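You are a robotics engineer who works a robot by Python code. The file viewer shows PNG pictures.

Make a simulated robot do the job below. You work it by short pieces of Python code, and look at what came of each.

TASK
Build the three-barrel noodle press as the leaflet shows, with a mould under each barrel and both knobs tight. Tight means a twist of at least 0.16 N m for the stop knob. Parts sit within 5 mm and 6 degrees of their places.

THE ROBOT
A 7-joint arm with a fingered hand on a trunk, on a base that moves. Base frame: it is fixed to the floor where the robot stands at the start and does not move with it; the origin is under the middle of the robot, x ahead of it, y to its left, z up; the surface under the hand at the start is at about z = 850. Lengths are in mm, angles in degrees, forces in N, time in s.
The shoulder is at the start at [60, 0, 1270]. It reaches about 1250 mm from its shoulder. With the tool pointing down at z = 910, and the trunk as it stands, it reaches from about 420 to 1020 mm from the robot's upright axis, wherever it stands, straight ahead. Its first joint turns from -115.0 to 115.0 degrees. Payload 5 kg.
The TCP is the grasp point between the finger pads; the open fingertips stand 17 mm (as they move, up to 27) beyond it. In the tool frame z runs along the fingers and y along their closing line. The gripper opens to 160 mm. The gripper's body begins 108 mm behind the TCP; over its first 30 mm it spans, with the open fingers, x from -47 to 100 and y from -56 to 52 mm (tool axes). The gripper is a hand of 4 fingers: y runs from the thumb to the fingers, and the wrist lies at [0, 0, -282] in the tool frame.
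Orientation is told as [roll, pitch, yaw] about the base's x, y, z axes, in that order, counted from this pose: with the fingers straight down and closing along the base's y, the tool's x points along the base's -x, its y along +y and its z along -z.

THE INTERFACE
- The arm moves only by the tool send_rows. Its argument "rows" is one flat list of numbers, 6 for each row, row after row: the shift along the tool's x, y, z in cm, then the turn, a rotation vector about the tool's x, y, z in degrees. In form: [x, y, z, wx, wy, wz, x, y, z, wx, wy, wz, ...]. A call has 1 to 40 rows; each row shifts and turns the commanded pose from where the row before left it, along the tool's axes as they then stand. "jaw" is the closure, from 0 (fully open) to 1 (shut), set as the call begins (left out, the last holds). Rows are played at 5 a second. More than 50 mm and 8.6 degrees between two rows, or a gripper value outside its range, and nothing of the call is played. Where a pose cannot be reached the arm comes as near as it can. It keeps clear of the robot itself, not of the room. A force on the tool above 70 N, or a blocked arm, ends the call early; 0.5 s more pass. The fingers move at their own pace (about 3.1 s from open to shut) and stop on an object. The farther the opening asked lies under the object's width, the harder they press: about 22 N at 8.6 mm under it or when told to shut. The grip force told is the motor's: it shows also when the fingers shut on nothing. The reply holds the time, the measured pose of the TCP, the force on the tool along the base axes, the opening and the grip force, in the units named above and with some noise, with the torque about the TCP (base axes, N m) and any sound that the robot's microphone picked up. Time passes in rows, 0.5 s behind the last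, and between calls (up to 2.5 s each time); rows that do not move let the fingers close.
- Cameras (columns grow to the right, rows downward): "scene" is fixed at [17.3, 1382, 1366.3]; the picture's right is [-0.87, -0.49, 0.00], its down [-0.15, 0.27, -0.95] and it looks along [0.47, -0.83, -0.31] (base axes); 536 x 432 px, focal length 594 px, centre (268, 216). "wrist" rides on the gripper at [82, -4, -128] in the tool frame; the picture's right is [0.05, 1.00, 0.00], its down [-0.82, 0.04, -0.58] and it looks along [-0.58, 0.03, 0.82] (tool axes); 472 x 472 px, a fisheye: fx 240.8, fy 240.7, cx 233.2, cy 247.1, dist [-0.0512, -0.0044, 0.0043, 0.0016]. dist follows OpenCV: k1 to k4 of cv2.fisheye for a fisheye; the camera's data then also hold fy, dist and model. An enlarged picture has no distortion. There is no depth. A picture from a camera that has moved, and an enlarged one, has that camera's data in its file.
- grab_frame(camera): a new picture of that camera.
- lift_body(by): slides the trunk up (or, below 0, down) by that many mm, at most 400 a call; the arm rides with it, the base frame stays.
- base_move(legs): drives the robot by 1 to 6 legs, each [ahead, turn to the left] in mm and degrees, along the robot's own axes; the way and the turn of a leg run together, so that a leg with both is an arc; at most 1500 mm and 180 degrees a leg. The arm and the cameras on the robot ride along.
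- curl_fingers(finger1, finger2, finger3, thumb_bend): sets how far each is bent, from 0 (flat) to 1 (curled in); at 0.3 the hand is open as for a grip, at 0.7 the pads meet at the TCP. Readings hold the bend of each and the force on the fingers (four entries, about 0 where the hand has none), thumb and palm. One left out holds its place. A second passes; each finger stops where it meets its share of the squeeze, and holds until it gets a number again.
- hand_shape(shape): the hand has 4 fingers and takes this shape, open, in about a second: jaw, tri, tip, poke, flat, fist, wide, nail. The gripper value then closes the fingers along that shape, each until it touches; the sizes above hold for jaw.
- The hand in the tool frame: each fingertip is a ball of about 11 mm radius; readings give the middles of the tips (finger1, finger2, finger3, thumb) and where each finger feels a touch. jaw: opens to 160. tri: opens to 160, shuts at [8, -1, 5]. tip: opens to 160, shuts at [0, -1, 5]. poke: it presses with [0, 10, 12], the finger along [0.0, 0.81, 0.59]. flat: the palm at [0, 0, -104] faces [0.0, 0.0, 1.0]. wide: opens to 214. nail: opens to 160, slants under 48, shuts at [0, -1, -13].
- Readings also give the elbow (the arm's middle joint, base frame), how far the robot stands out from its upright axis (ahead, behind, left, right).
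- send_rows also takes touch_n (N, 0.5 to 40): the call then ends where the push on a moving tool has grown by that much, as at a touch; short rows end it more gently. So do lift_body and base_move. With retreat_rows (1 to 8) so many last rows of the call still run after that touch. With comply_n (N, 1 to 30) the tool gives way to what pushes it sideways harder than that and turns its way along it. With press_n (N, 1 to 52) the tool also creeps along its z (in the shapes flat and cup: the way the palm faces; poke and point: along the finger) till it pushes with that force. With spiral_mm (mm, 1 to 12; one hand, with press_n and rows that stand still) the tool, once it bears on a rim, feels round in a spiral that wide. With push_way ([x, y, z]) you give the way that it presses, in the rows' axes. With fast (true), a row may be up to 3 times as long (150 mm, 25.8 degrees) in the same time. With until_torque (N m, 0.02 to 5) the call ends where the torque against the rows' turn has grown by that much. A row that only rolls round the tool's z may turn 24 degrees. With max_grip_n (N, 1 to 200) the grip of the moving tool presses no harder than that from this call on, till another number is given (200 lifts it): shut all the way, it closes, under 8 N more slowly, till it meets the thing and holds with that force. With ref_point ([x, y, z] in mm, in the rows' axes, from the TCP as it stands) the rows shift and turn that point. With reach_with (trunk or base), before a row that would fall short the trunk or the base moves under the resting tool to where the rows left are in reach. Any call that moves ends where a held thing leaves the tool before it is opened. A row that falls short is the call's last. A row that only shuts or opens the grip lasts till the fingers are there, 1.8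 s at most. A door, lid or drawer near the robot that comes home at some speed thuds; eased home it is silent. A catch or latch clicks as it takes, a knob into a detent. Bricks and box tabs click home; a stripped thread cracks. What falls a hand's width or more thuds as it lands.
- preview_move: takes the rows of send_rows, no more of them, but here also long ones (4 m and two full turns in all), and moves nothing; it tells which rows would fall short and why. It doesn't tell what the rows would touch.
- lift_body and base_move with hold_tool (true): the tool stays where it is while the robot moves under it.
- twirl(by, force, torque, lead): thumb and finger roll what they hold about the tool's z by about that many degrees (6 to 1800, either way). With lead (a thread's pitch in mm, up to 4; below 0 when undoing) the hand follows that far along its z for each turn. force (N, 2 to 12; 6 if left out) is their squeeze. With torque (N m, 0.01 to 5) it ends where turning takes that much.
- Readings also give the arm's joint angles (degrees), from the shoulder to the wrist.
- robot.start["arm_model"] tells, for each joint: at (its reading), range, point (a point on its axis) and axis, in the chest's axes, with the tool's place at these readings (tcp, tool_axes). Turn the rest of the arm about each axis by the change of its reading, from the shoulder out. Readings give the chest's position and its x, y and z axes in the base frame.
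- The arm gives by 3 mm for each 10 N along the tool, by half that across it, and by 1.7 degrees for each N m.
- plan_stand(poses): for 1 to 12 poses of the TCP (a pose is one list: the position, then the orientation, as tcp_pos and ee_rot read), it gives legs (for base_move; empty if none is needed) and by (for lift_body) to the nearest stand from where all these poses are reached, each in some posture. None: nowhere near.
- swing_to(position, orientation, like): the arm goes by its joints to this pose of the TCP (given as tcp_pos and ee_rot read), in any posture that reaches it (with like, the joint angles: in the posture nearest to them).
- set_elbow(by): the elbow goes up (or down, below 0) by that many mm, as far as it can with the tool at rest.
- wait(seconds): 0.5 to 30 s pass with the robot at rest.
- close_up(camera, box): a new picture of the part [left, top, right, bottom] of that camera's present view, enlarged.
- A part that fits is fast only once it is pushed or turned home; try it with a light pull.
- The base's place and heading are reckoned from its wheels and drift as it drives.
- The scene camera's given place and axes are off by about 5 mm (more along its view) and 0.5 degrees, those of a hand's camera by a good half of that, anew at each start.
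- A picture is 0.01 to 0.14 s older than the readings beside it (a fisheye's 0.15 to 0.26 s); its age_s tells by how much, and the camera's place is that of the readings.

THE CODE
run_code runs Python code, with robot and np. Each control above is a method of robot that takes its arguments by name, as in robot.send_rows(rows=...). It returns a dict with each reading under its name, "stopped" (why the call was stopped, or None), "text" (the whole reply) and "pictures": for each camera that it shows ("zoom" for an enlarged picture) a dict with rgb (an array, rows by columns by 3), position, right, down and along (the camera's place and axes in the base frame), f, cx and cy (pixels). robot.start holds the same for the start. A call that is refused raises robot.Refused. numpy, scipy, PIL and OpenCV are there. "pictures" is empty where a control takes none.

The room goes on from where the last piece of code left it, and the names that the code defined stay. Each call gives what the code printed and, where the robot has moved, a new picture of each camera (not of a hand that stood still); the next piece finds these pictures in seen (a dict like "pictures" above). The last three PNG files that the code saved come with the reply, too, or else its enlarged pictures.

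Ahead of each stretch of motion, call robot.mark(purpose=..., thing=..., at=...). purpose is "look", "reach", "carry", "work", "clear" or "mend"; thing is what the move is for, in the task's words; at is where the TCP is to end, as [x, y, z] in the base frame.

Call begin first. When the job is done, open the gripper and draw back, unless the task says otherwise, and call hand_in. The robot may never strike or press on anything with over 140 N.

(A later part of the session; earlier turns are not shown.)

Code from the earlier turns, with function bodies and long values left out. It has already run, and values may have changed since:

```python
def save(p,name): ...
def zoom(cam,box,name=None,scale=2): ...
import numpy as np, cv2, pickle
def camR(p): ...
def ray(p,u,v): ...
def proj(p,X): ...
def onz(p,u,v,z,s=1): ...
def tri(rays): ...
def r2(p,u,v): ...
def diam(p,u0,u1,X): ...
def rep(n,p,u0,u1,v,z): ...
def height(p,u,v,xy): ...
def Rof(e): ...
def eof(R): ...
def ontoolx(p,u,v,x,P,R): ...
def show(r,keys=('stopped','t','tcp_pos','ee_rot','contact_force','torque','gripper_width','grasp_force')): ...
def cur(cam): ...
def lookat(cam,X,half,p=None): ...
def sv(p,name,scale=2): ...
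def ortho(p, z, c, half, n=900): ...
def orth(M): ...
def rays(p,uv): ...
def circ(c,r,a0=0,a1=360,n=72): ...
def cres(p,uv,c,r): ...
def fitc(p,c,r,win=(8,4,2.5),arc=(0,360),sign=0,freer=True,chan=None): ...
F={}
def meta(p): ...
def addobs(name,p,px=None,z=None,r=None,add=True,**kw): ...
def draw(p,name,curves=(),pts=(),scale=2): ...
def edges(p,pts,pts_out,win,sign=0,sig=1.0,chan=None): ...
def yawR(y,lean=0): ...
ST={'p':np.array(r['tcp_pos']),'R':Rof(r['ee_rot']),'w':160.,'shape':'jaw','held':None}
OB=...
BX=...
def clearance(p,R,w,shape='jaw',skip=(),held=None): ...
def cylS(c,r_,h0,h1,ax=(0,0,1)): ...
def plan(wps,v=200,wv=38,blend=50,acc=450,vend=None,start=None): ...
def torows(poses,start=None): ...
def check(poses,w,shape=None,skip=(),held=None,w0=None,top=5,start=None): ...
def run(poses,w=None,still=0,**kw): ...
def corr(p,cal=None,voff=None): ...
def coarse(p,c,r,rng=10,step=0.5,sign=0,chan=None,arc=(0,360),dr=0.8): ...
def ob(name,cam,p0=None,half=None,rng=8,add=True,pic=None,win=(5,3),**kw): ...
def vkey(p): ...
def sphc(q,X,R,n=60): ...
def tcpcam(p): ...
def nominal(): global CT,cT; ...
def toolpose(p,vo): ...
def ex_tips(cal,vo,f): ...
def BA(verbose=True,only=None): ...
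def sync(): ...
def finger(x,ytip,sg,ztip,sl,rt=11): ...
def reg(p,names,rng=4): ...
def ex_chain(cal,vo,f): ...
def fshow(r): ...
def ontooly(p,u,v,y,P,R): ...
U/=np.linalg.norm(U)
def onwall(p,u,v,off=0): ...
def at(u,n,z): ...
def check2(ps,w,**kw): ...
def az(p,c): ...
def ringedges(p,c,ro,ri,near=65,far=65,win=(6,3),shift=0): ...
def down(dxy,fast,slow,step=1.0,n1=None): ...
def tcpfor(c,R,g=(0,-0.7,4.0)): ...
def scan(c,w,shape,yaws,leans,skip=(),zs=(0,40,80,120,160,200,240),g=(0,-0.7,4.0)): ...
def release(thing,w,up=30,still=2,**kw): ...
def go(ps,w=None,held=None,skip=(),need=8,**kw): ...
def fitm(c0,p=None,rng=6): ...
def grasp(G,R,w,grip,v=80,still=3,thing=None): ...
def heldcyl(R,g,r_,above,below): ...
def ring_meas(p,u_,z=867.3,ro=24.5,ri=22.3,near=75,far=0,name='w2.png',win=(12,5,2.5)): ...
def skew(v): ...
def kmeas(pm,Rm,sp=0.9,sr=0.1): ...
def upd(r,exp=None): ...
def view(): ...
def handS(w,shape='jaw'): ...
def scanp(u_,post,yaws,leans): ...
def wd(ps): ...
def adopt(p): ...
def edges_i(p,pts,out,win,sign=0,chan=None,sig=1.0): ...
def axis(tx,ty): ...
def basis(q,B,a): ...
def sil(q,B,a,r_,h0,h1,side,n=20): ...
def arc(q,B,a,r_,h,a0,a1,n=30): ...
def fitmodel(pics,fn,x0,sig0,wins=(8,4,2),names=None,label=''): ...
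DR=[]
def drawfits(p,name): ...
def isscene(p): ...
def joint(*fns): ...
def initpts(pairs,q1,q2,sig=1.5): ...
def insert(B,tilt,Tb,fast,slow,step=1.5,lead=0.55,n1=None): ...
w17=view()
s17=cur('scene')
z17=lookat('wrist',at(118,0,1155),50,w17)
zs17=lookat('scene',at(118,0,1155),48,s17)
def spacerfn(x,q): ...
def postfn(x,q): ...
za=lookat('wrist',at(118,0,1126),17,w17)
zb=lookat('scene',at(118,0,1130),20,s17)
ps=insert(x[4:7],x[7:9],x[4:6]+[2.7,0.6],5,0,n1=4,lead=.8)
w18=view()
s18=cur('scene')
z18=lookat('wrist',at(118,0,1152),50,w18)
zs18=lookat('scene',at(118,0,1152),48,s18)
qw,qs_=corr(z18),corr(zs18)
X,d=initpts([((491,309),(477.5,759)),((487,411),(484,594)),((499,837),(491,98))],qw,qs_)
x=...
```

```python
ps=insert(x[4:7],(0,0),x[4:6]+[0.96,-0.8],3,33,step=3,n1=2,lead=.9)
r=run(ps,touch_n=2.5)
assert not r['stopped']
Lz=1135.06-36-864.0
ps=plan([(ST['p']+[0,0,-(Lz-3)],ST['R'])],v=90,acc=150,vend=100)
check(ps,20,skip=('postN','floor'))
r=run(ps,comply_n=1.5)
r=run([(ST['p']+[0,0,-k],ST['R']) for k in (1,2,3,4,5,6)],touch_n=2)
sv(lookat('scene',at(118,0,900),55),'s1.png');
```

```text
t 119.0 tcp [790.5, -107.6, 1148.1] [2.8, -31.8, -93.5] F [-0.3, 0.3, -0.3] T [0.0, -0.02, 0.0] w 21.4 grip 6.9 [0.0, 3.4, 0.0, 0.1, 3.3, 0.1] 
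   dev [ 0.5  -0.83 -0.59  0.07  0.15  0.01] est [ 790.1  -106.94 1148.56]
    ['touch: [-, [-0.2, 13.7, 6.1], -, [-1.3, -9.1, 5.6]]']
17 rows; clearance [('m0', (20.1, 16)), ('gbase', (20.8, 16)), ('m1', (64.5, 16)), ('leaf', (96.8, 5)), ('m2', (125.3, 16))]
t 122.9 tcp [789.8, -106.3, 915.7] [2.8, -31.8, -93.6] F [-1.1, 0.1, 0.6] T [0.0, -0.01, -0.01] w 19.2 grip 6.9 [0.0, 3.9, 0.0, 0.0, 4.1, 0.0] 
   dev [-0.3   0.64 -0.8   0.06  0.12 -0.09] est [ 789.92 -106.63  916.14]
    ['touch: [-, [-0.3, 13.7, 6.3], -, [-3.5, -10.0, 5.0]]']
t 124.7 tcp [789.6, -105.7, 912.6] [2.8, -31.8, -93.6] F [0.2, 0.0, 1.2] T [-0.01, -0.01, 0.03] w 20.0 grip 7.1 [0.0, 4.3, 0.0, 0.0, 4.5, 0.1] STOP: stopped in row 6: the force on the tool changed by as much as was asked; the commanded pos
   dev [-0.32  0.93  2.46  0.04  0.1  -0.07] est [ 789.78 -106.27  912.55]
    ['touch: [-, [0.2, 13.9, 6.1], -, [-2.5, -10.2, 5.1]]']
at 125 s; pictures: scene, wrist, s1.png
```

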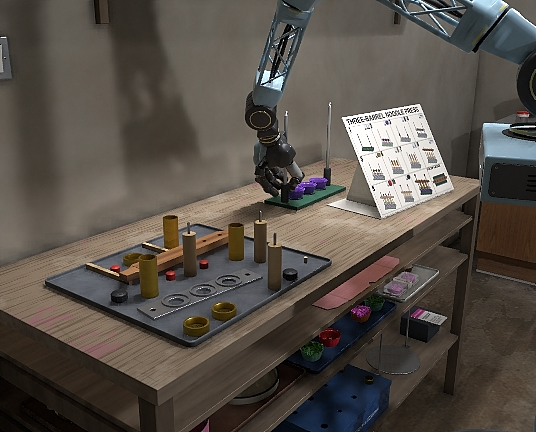

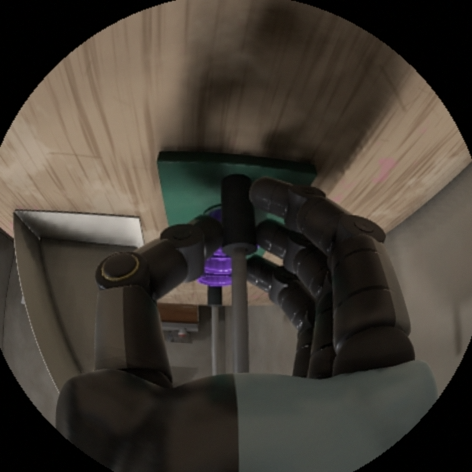

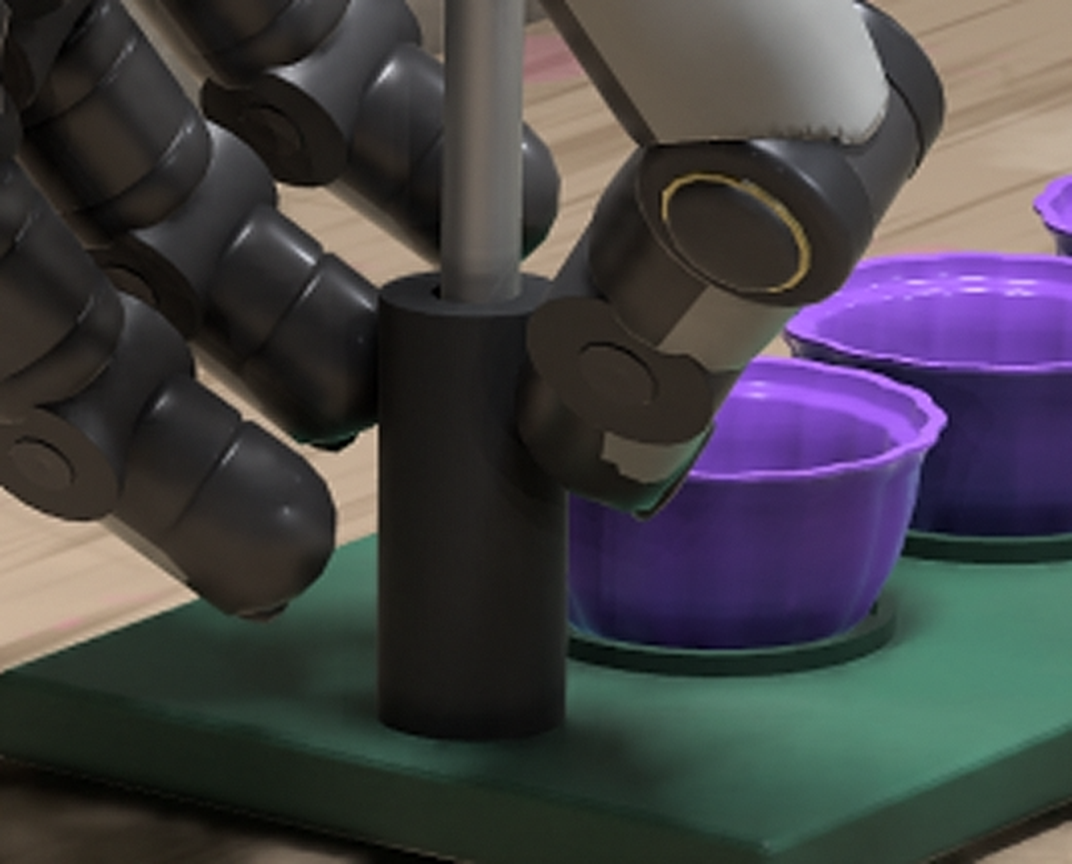

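```python
s19=cur('scene')
sv(lookat('scene',[560,270,865],50,s19),'s1.png')
PC=(F['plH0'][:3]+F['plH4'][:3])/2; PU=F['plH4'][:3]-F['plH0'][:3]; print(PC,np.linalg.norm(PU),np.degrees(np.arctan2(PU[1],PU[0]))); PU/=np.linalg.norm(PU)
zpl=lookat('scene',PC,50,s19); sv(zpl,'s2.png')
zpl2=lookat('scene',F['plH4'][:3],45,s19); sv(zpl2,'s3.png');
```

```text
[649.42 505.8  860.11] 236.17260759815994 73.33862947885079
at 125 s; pictures: s1.png, s2.png, s3.png
```

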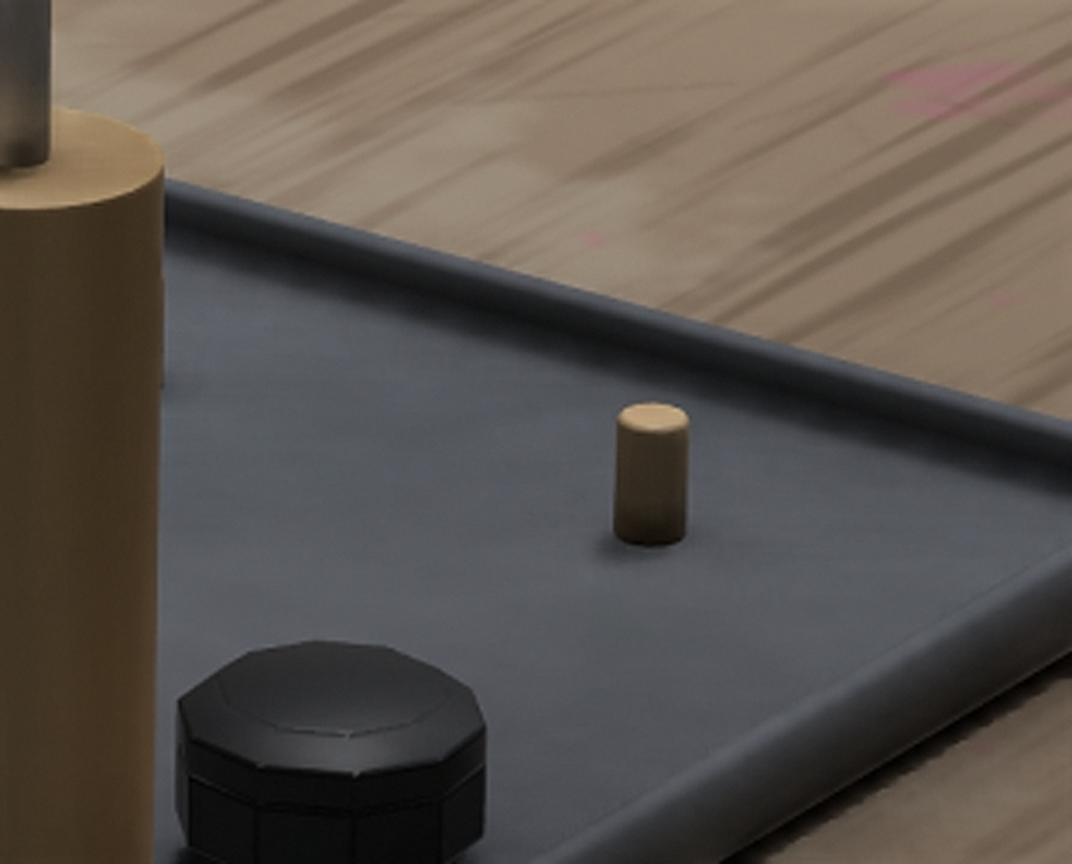

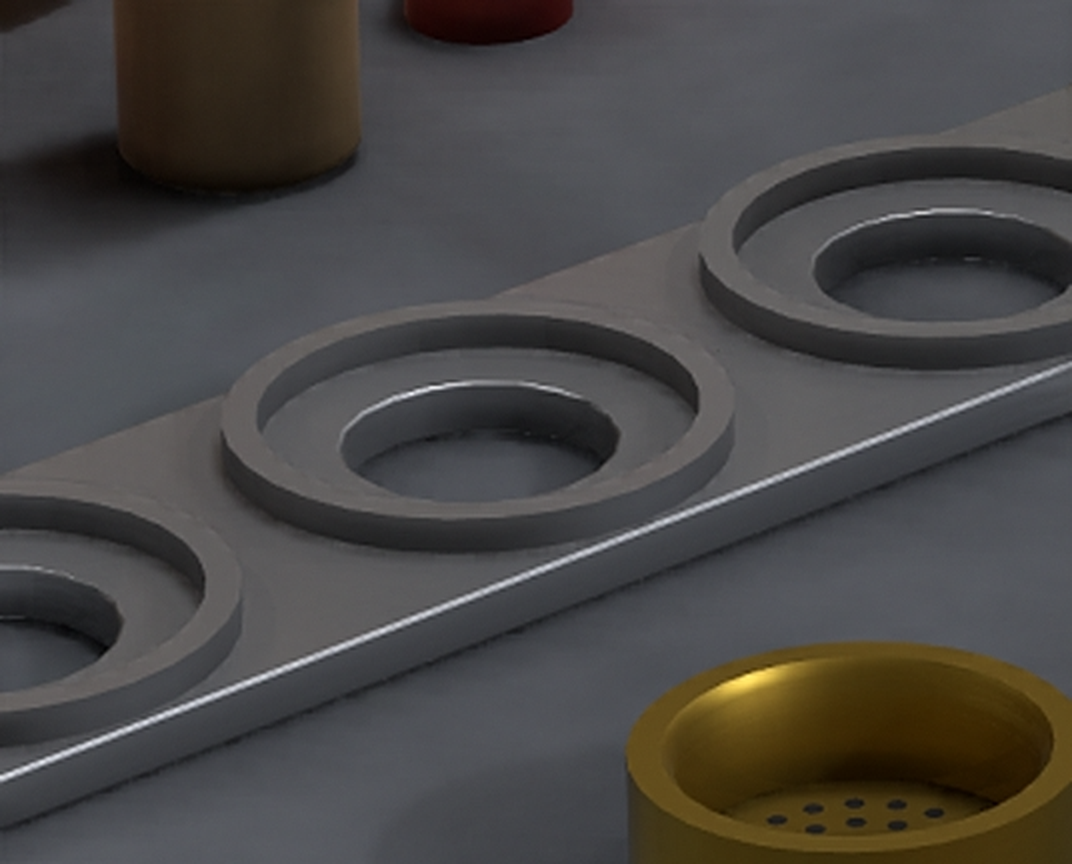

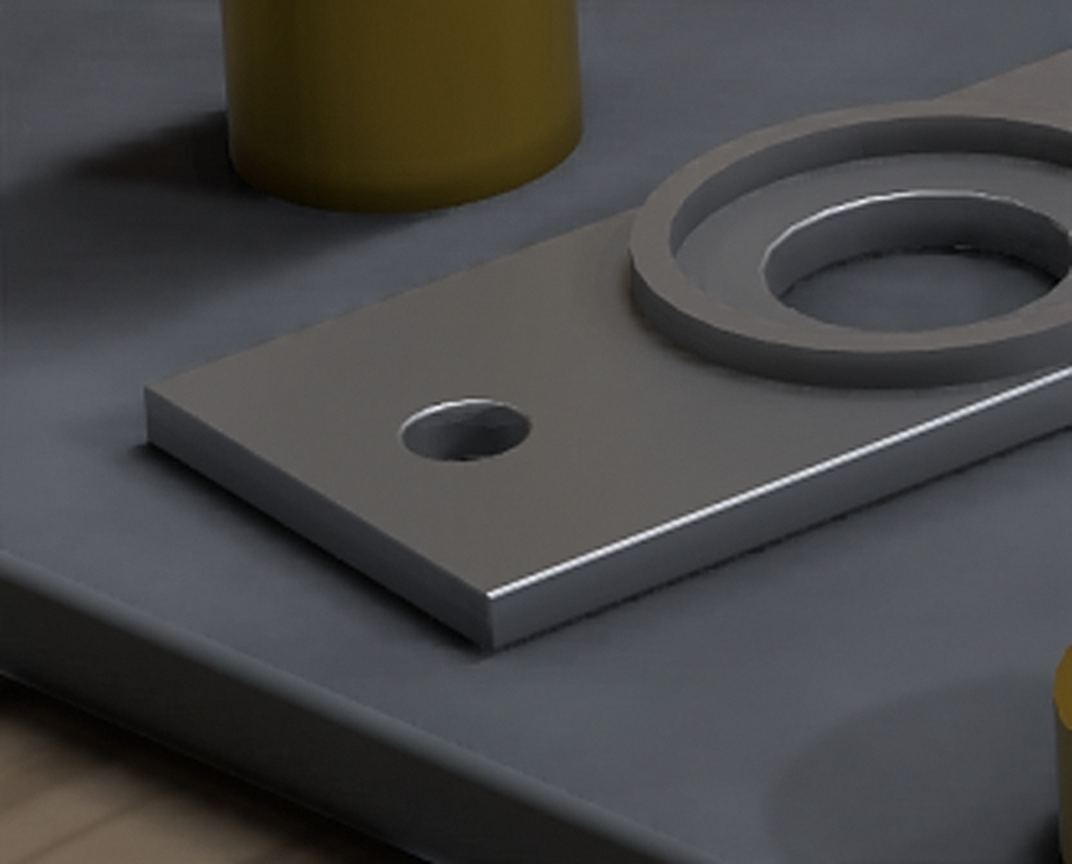

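```python
OB['spN']=(*at(118,0,0)[:2],12,864,919.5); OB['peg1']=(543.2,261.6,4,854,868); OB['peg2']=(612.5,253,4,854,868)
BX['plate']=((PC-PU*133)[:2],(PC+PU*133)[:2],29,854,864.1)
OB['d1']=(*F['d1'][:2],23,854,871); OB['d2']=(*F['d2'][:2],23,854,871); OB['d3']=(*F['d3'][:2],23,854,871); sync()
YPL=73.34
GP=np.array([*PC[:2],854.1+19.5])
for w in(60,66,72,78):
    for yw in(YPL,YPL-180): print(w,yw,sorted((round(float(v),1),k) for k,v in clearance(GP,yawR(yw),w,'jaw',skip=('floor','plate')).items())[:3])
p0=ST['p'].copy(); R_=ST['R']
psA=[(p0,R_)]*2+plan([(p0+U*45+[0,0,30],R_)],v=100,acc=250)
check(psA,46,skip=('spN','postN','floor'))
ps=plan([(at(260,-10,1020),yawR(-65,15),60),([690,330,1075],yawR(10),70),(GP+[0,-15,150],yawR(YPL),60),(GP+[0,0,45],yawR(YPL))],v=230,wv=40,acc=400,vend=200,start=psA[-1])
check(ps,72,w0=46,start=psA[-1],skip=('floor',))
ps3=plan([(GP+[0,0,150],yawR(YPL),60),(at(250,-20,1175),yawR(80),80),(at(0,0,1165),yawR(82.6),10),(at(0,0,940),yawR(82.6))],v=240,start=ps[-1])
allp=psA+ps+ps3; idx=list(range(1,len(allp),2))+[len(allp)-1]
print(robot.preview_move(rows=torows([allp[i] for i in idx]))['text'])
```

```text
60 73.34 [(11.5, 'pC'), (15.1, 'd1'), (26.1, 'pCp')]
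60 -106.66 [(-8.8, 'pC'), (9.1, 'pCp'), (17.7, 'bL')]
66 73.34 [(10.9, 'pC'), (13.9, 'd1'), (25.4, 'pCp')]
66 -106.66 [(-10.0, 'pC'), (7.8, 'pCp'), (17.8, 'bL')]
72 73.34 [(10.5, 'pC'), (12.8, 'd1'), (24.8, 'pCp')]
72 -106.66 [(-11.2, 'pC'), (6.6, 'pCp'), (17.9, 'bL')]
78 73.34 [(10.0, 'pC'), (10.9, 'd1'), (24.2, 'pCp')]
78 -106.66 [(-12.3, 'pC'), (5.5, 'pCp'), (18.0, 'bL')]
7 rows; clearance [('gbase', (17.1, 0)), ('m0', (18.9, 0)), ('m1', (63.7, 0)), ('m2', (125.2, 0)), ('leaf', (132.8, 0))]
27 rows; clearance [('pC', (18.8, 26)), ('pCp', (21.6, 26)), ('postN', (27.8, 0)), ('spN', (37.4, 0)), ('d1', (39.4, 26))]
every row is in reach
fingertips at the last pose, as now bent (base frame): [[754.0, -253.0, 935.0], [753.0, -223.0, 934.0], [763.0, -194.0, 935.0], [795.0, -228.0, 937.0]]
at 125 s; pictures: scene, wrist
```

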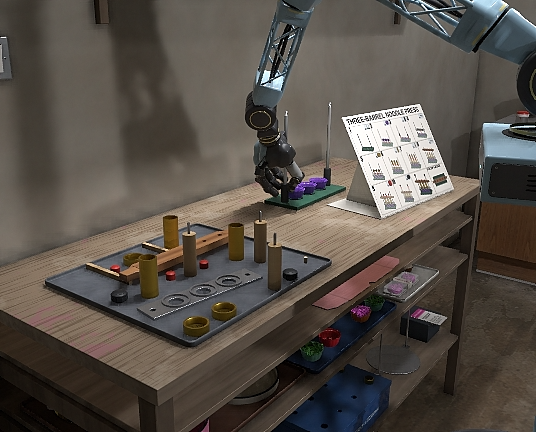

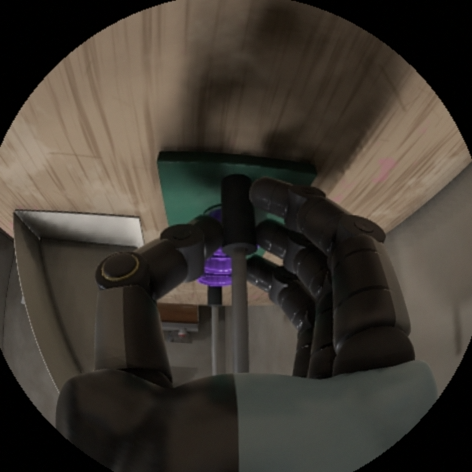

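```python
psA=[(p0,R_)]*3+plan([(p0+U*45+[0,0,30],R_)],v=100,acc=250)
robot.mark(purpose='clear',thing='spacer',at=psA[-1][0].tolist())
r=run(psA,w=48)
ps=plan([(at(260,-10,1020),yawR(-65,15),60),([690,330,1075],yawR(10),70),(GP+[0,-15,150],yawR(YPL),60),(GP+[0,0,45],yawR(YPL))],v=230,wv=40,acc=400,vend=150)
robot.mark(purpose='reach',thing='plate',at=GP.tolist())
r=go(ps,74,need=12,still=3); print(r['joint angles'])
w20=view()
reg(w20,['plH0','plH4'])
z20=lookat('wrist',PC,50,w20); sv(z20,'w1.png');
```

```text
t 127.9 tcp [795.9, -62.0, 942.1] [2.8, -31.8, -93.5] F [-0.1, 1.0, -0.8] T [0.01, 0.0, 0.01] w 48.9 grip 0.0 [0.0, 0.1, 0.0, 0.1, 0.0, 0.0] 
   dev [ 0.32 -0.35 -0.45  0.03  0.08  0.04] est [795.68 -61.76 942.32]
28 rows; clearance [('pC', (18.5, 27)), ('pCp', (21.5, 27)), ('postN', (29.1, 0)), ('spN', (38.1, 0)), ('d1', (38.8, 27))]
t 134.2 tcp [650.0, 505.6, 917.8] [-0.2, 0.0, 73.3] F [0.2, 0.17, 0.38] T [0.0, -0.01, 0.0] w 73.1 grip 0.0 [0.0, 0.0, 0.0, 0.0, 0.1, 0.0] 
   dev [ 0.58 -0.2  -0.8  -0.06 -0.19 -0.04] est [649.75 505.71 918.1 ]
[3.7, 54.7, 37.9, 102.8, -50.3, 40.9, -89.7]
plH0     [615.76 392.22 860.11] d=12.39 n=72 sd=0.26 off [ 0.19 -0.45]
plH4     [683.09 618.48 860.11] d=11.62 n=72 sd=0.32 off [-0.19 -0.45]
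at 134 s; pictures: scene, wrist, w1.png
```

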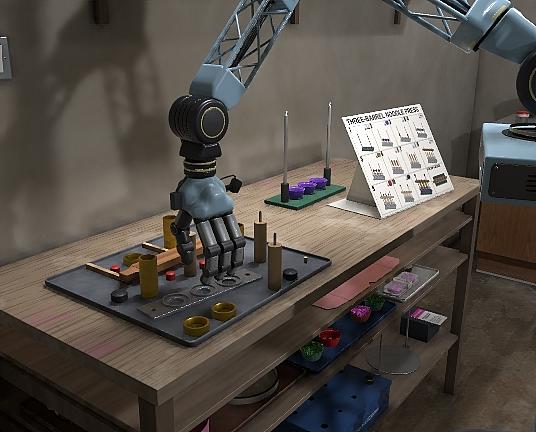

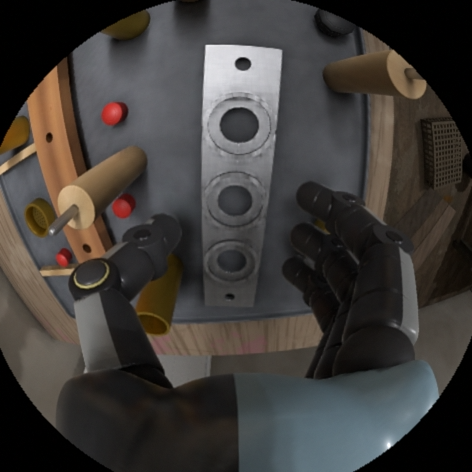

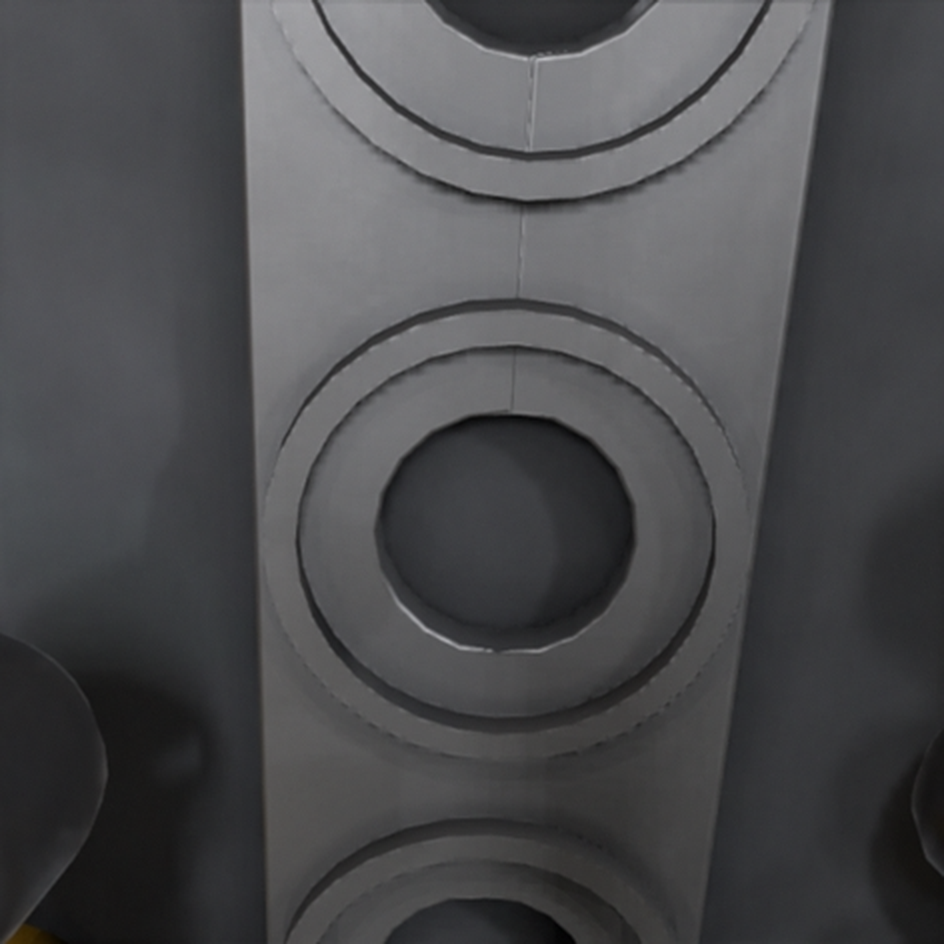

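```python
ob('pC','wrist',w20,rng=3,win=(8,4)); ob('pA','wrist',w20,rng=3,win=(8,4)); reg(w20,['barH4','barH2','bLi'])
BA(only=['plH0','plH4','pC','bLi','pA']); adopt(w20); print(ST['p'],eof(ST['R']))
PC=(F['plH0'][:3]+F['plH4'][:3])/2; PU=F['plH4'][:3]-F['plH0'][:3]; YPL=np.degrees(np.arctan2(PU[1],PU[0])); PU/=np.linalg.norm(PU); PN=np.array([PU[1],-PU[0],0]); print(PC,YPL)
q=corr(z20)
print('edges',[round((onz(q,u,v,PC[2],2)-PC)@PN,2) for u,v in [(248,250),(798,250),(263,800),(722,800)]])
print('ring',[np.round(onz(q,u,v,PC[2]+4,2)-PC,2) for u,v in [(265,535),(748,535),(510,308),(497,759)]],[round((onz(q,u,v,PC[2]+4,2)-PC)@PN,2) for u,v in [(265,535),(748,535),(297,535),(715,535)]])
F['c1']=np.array([749,483.5,868,10.]);F['c2']=np.array([723.5,399,868,10.]);F['c3']=np.array([869,515.5,868,10.])
zc1=lookat('wrist',F['c1'][:3],22,w20); zc2=lookat('wrist',F['c2'][:3],22,w20); sv(zc1,'w1.png'); sv(zc2,'w2.png');
```

```text
pC       [725.47 444.7  948.26] d=27.70 n=65 sd=0.61 off [ 0.06 -0.67]
pA       [540.81 411.15 948.26] d=28.00 n=59 sd=0.39 off [ 0.31 -0.7 ]
barH4    [800.9  502.98 882.37] d=11.42 n=72 sd=0.16 off [-0.35 -0.81]
barH2    [784.54 386.39 882.37] d=9.84 n=72 sd=0.14 off [-0.45 -0.38]
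bLi      [737.37 562.36 934.42] d=29.53 n=40 sd=0.16 off [-0.03 -0.76]
wrist [-1.6  -2.02 -3.53 -0.04 -0.11  0.12] +- [0.31 0.35 0.42 0.04 0.05 0.05]
scene [ 0.67 -3.09  3.41 -0.09  0.22 -0.34] +- [1.57 0.88 1.72 0.03 0.07 0.04]
odo [ 2.12 -3.05 -0.07]
bLi [737.46 562.93 934.37  14.7 ]
pA [540.76 411.64 948.23  13.96]
pC [725.66 445.15 948.23  13.96]
plH0 [615.77 392.49 860.15   6.  ]
plH4 [683.33 618.68 860.15   6.  ]
worst [(1.45, 'plH0', '(628.4, 428.0, 1046.2)'), (0.73, 'pC', '(628.4, 428.0, 1046.2)'), (0.71, 'plH4', '(551.6, 63.4, 1282.7)'), (0.62, 'plH4', '(628.4, 428.0, 1046.2)'), (0.59, 'plH4', '(494.0, 584.3, 991.1)')]
[649.21 506.57 918.15] [-0.15  0.05 73.29]
[649.55 505.58 860.15] 73.37018789947358
edges [np.float64(28.59), np.float64(-28.81), np.float64(28.89), np.float64(-29.3)]
ring [array([25.87, -8.4 ,  4.  ]), array([-26.94,   4.58,   4.  ]), array([ -6.91, -26.6 ,   4.  ]), array([ 7.52, 26.51,  4.  ])] [np.float64(27.19), np.float64(-27.12), np.float64(23.59), np.float64(-23.42)]
at 134 s; pictures: w1.png, w2.png
```

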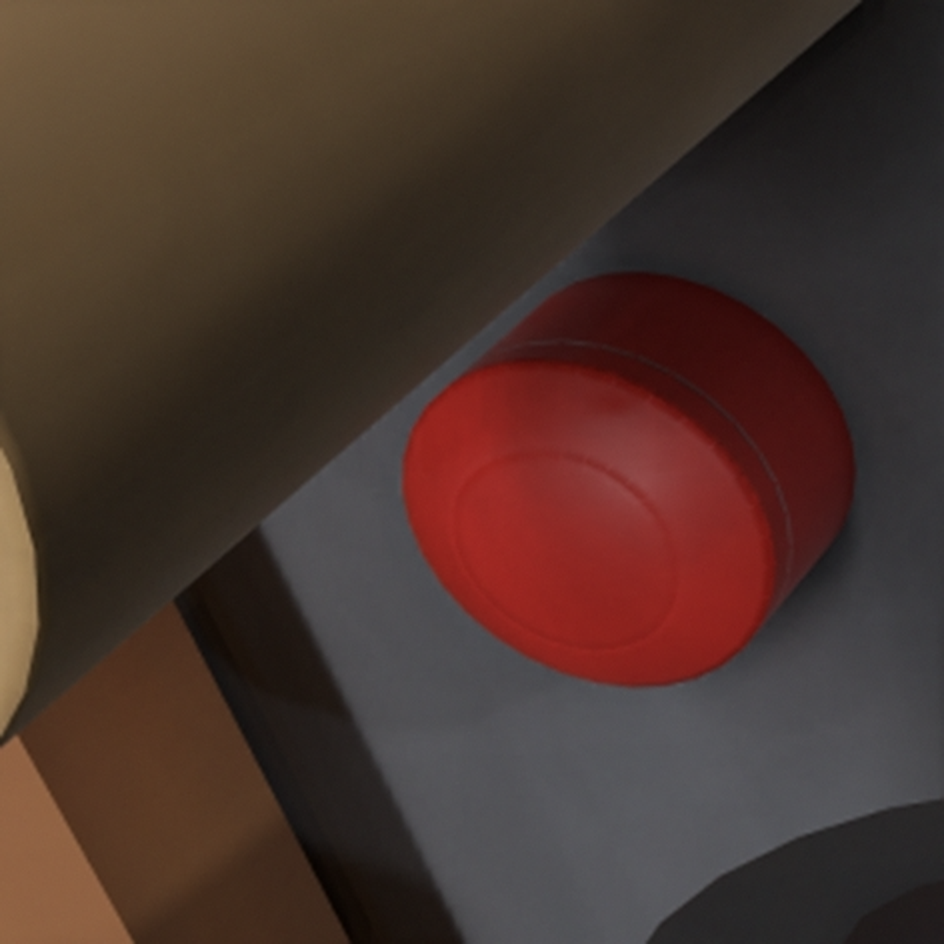

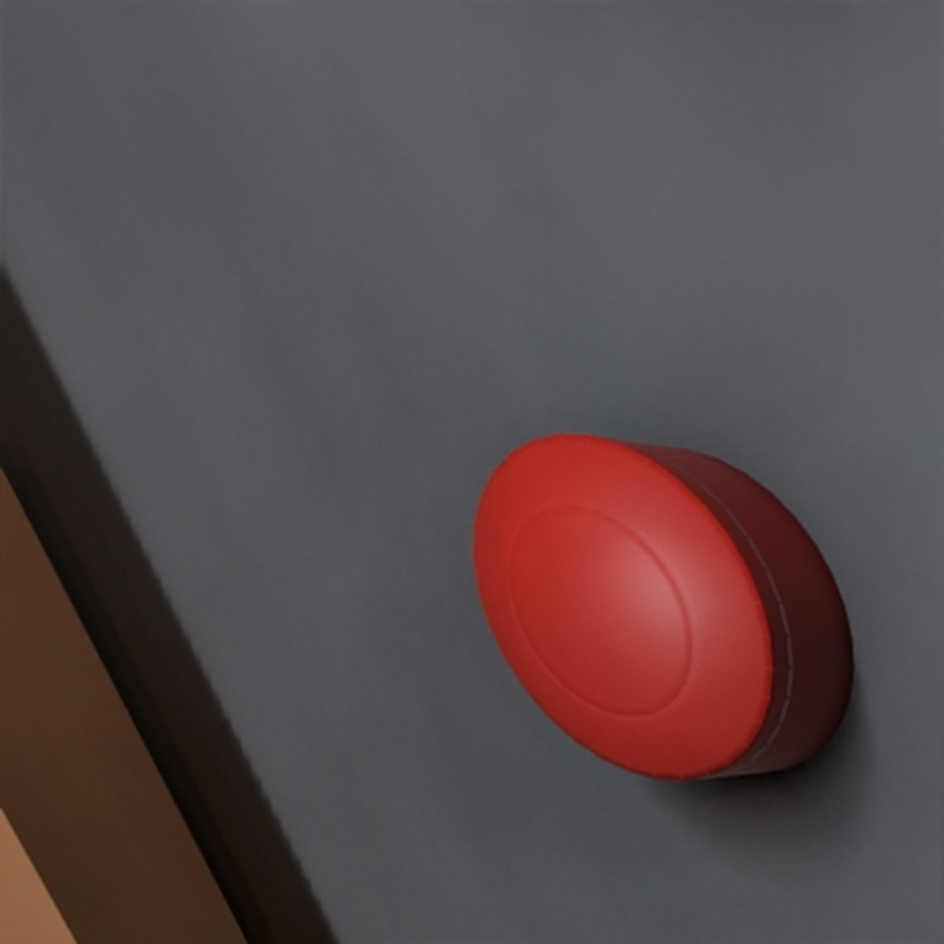

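```python
Rg=yawR(YPL); GP=tcpfor([*PC[:2],0],Rg,(0,-0.7,0)); GP[2]=878.5
ps=plan([(GP,Rg)],v=24,acc=150)
ps+=[(GP-[0,0,k],Rg) for k in np.arange(1,9.1,1)]
check(ps,68,skip=('floor','plate'))
r=run(ps,w=68,touch_n=2,max_grip_n=20); print(r['fingertips'])
s21=cur('scene'); sv(lookat('scene',PC+[0,0,15],60,s21),'s1.png'); z=zoom('wrist',[150,150,330,330],'w1.png')
```

```text
18 rows; clearance [('d1', (10.1, 17)), ('pC', (10.9, 17)), ('pCp', (22.1, 6)), ('c1', (33.2, 17)), ('bL', (47.2, 17))]
t 138.1 tcp [649.4, 505.8, 874.0] [-0.1, 0.0, 73.4] F [-0.1, -0.4, 1.0] T [0.04, 0.01, 0.04] w 68.2 grip 0.0 [0.0, 0.0, 1.0, 0.1, 0.0, 0.0] STOP: stopped in row 17: the force on the tool changed by as much as was asked; the commanded po
   dev [ 0.52  0.02  4.5  -0.03 -0.1   0.03] est [649.06 505.84 874.  ]
    ['touch: [-, -, [-30.4, 44.6, 18.1], -]']
[[29.6, 44.9, 6.5], [-0.3, 43.1, 5.8], [-30.7, 45.4, 6.5], [0.1, -46.8, 4.2]]
at 138 s; pictures: scene, wrist, s1.png, w1.png
```

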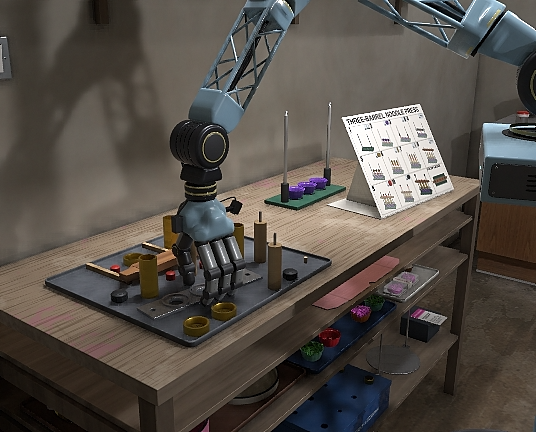

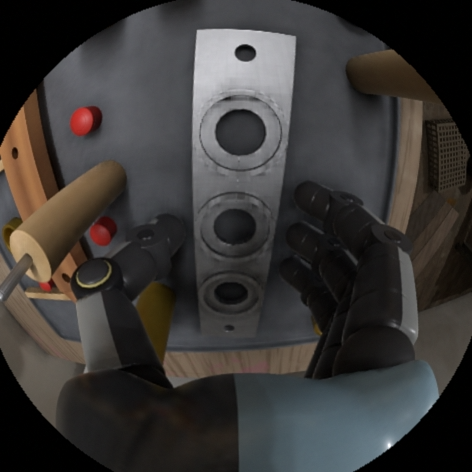

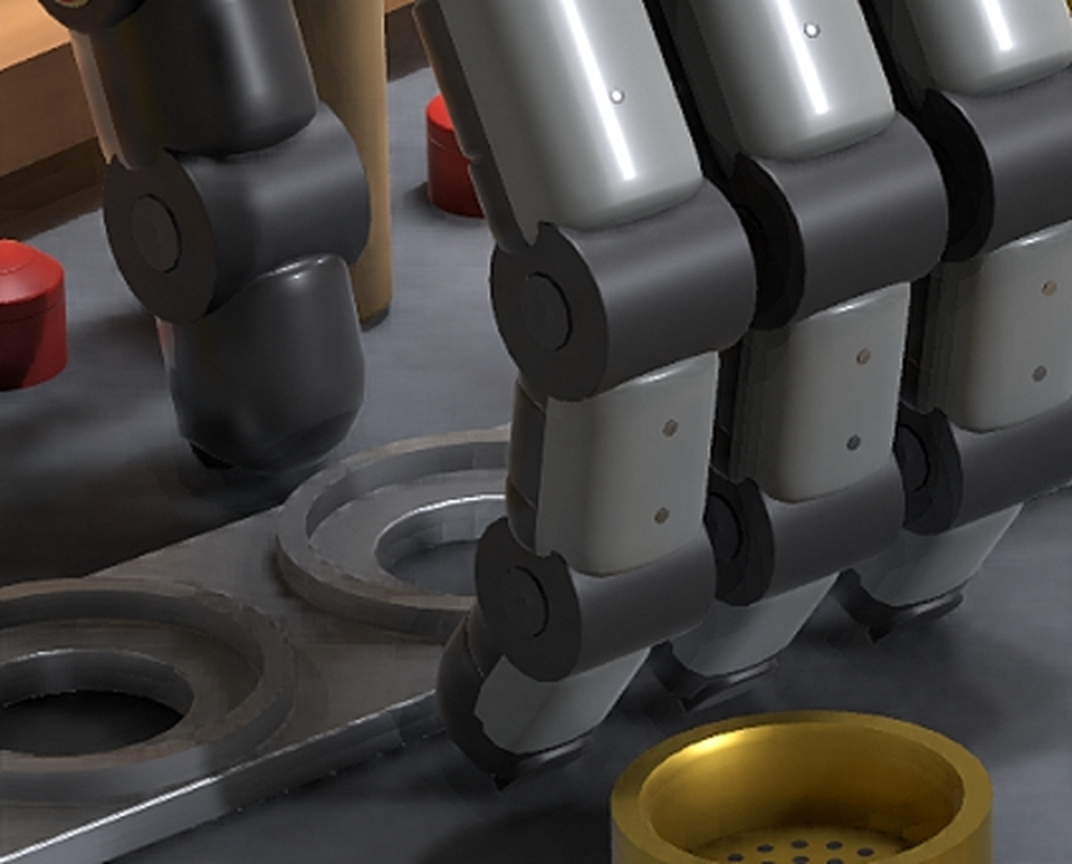

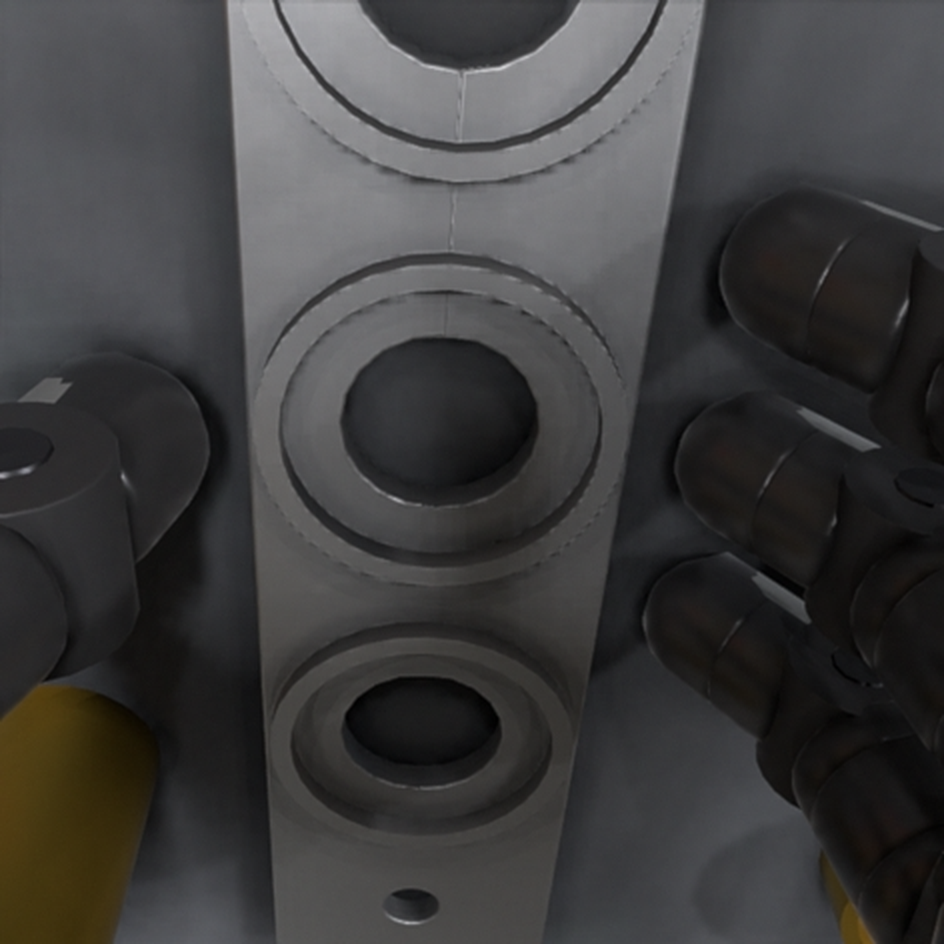

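```python
r=upd(robot.curl_fingers(finger2=0.7,thumb_bend=0.7),(ST['p'],ST['R'])); print(r['fingertips'],r['bend'])
z=zoom('wrist',[150,150,330,330],'w1.png'); sv(lookat('scene',PC+[0,0,15],60),'s1.png');
```

```text
t 139.3 tcp [651.6, 505.5, 878.5] [-0.3, -0.1, 73.3] F [1.52, -0.47, 6.23] T [-0.1, -0.28, 0.02] w 69.5 grip 8.6 [0.0, 5.7, 0.0, 0.0, 12.0, 0.1] 
   dev [ 2.54 -0.34  4.5   0.03 -0.24 -0.09] est [651.1  505.57 877.62]
    ['touch: [-, [1.3, 32.8, 14.7], -, [0.3, -31.9, 18.3]]']
[[29.6, 44.9, 6.5], [0.5, 38.6, 10.5], [-30.7, 45.4, 6.5], [-0.2, -34.0, 9.5]] [0.53, 0.55, 0.53, 0.65]
at 139 s; pictures: scene, wrist, w1.png, s1.png
```

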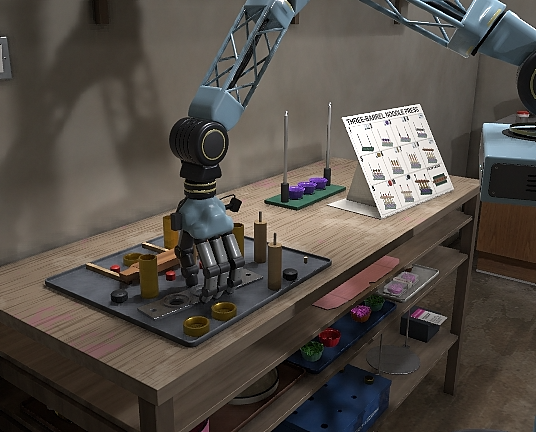

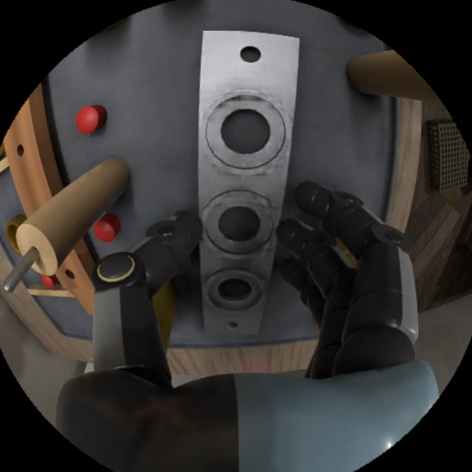

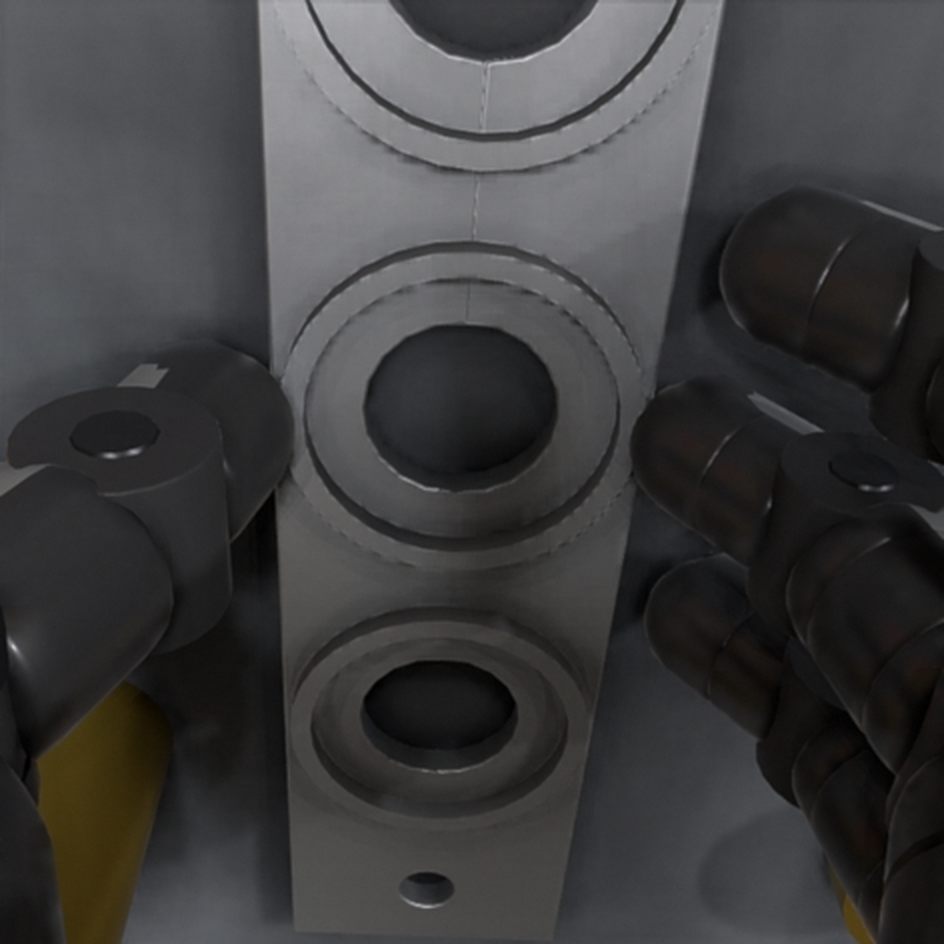

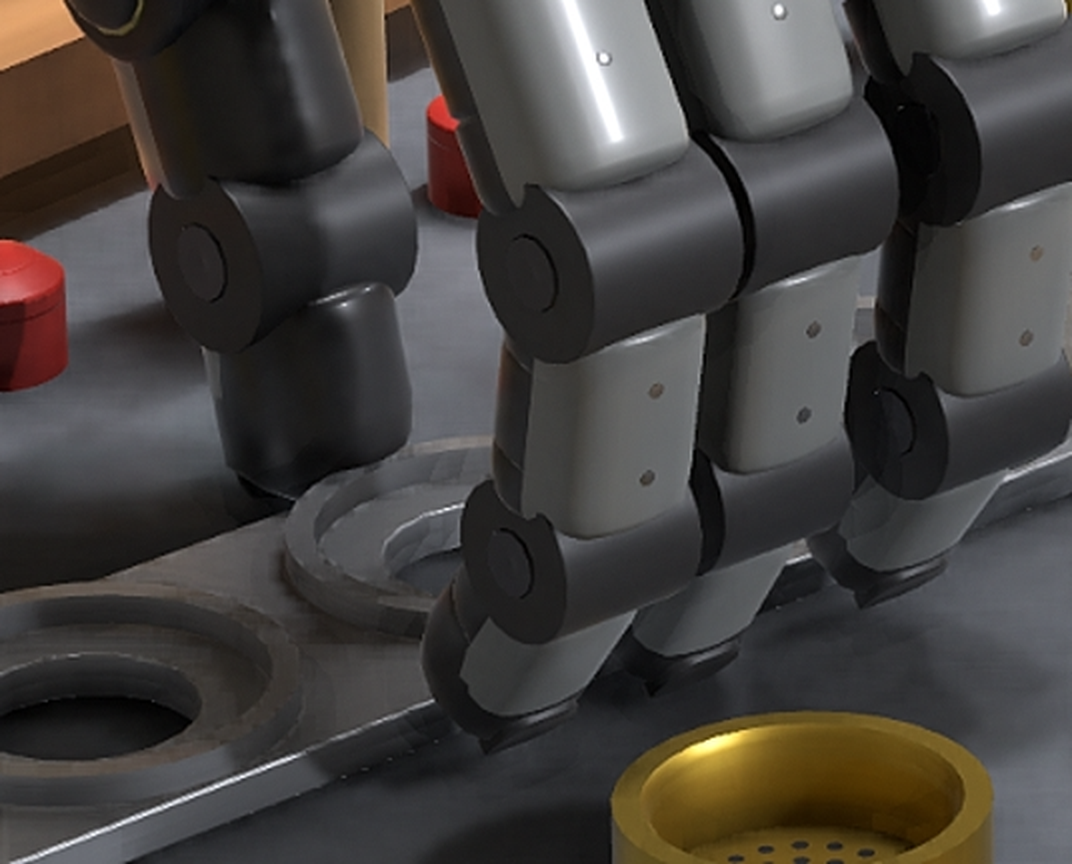

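```python
robot.mark(purpose='carry',thing='plate',at=at(0,0,940).tolist())
ST['p']=np.array([651.3,505.5,878.0])
r=run([(ST['p']+[0,0,k],ST['R']) for k in (1.5,3.5,6,8)],still=3); print(r['fingertips'],r['bend'])
z=zoom('wrist',[150,150,330,330],'w1.png'); sv(lookat('scene',PC+[0,0,10],120),'s1.png');
```

```text
t 141.1 tcp [651.5, 506.1, 884.3] [0.0, -0.1, 73.3] F [1.22, 0.44, 4.13] T [0.0, -0.09, -0.02] w 64.4 grip 4.4 [0.0, 2.7, 0.0, 0.1, 5.3, 0.0] 
   dev [ 0.2   0.6  -1.7   0.11  0.07 -0.08] est [651.47 506.02 884.54]
    ['touch: [-, [1.4, 31.9, 19.6], -, [1.1, -22.7, 18.9]]']
[[29.6, 44.9, 6.5], [-0.3, 35.8, 12.4], [-30.7, 45.4, 6.5], [0.1, -27.9, 9.9]] [0.53, 0.56, 0.53, 0.68]
at 141 s; pictures: scene, wrist, w1.png, s1.png
```

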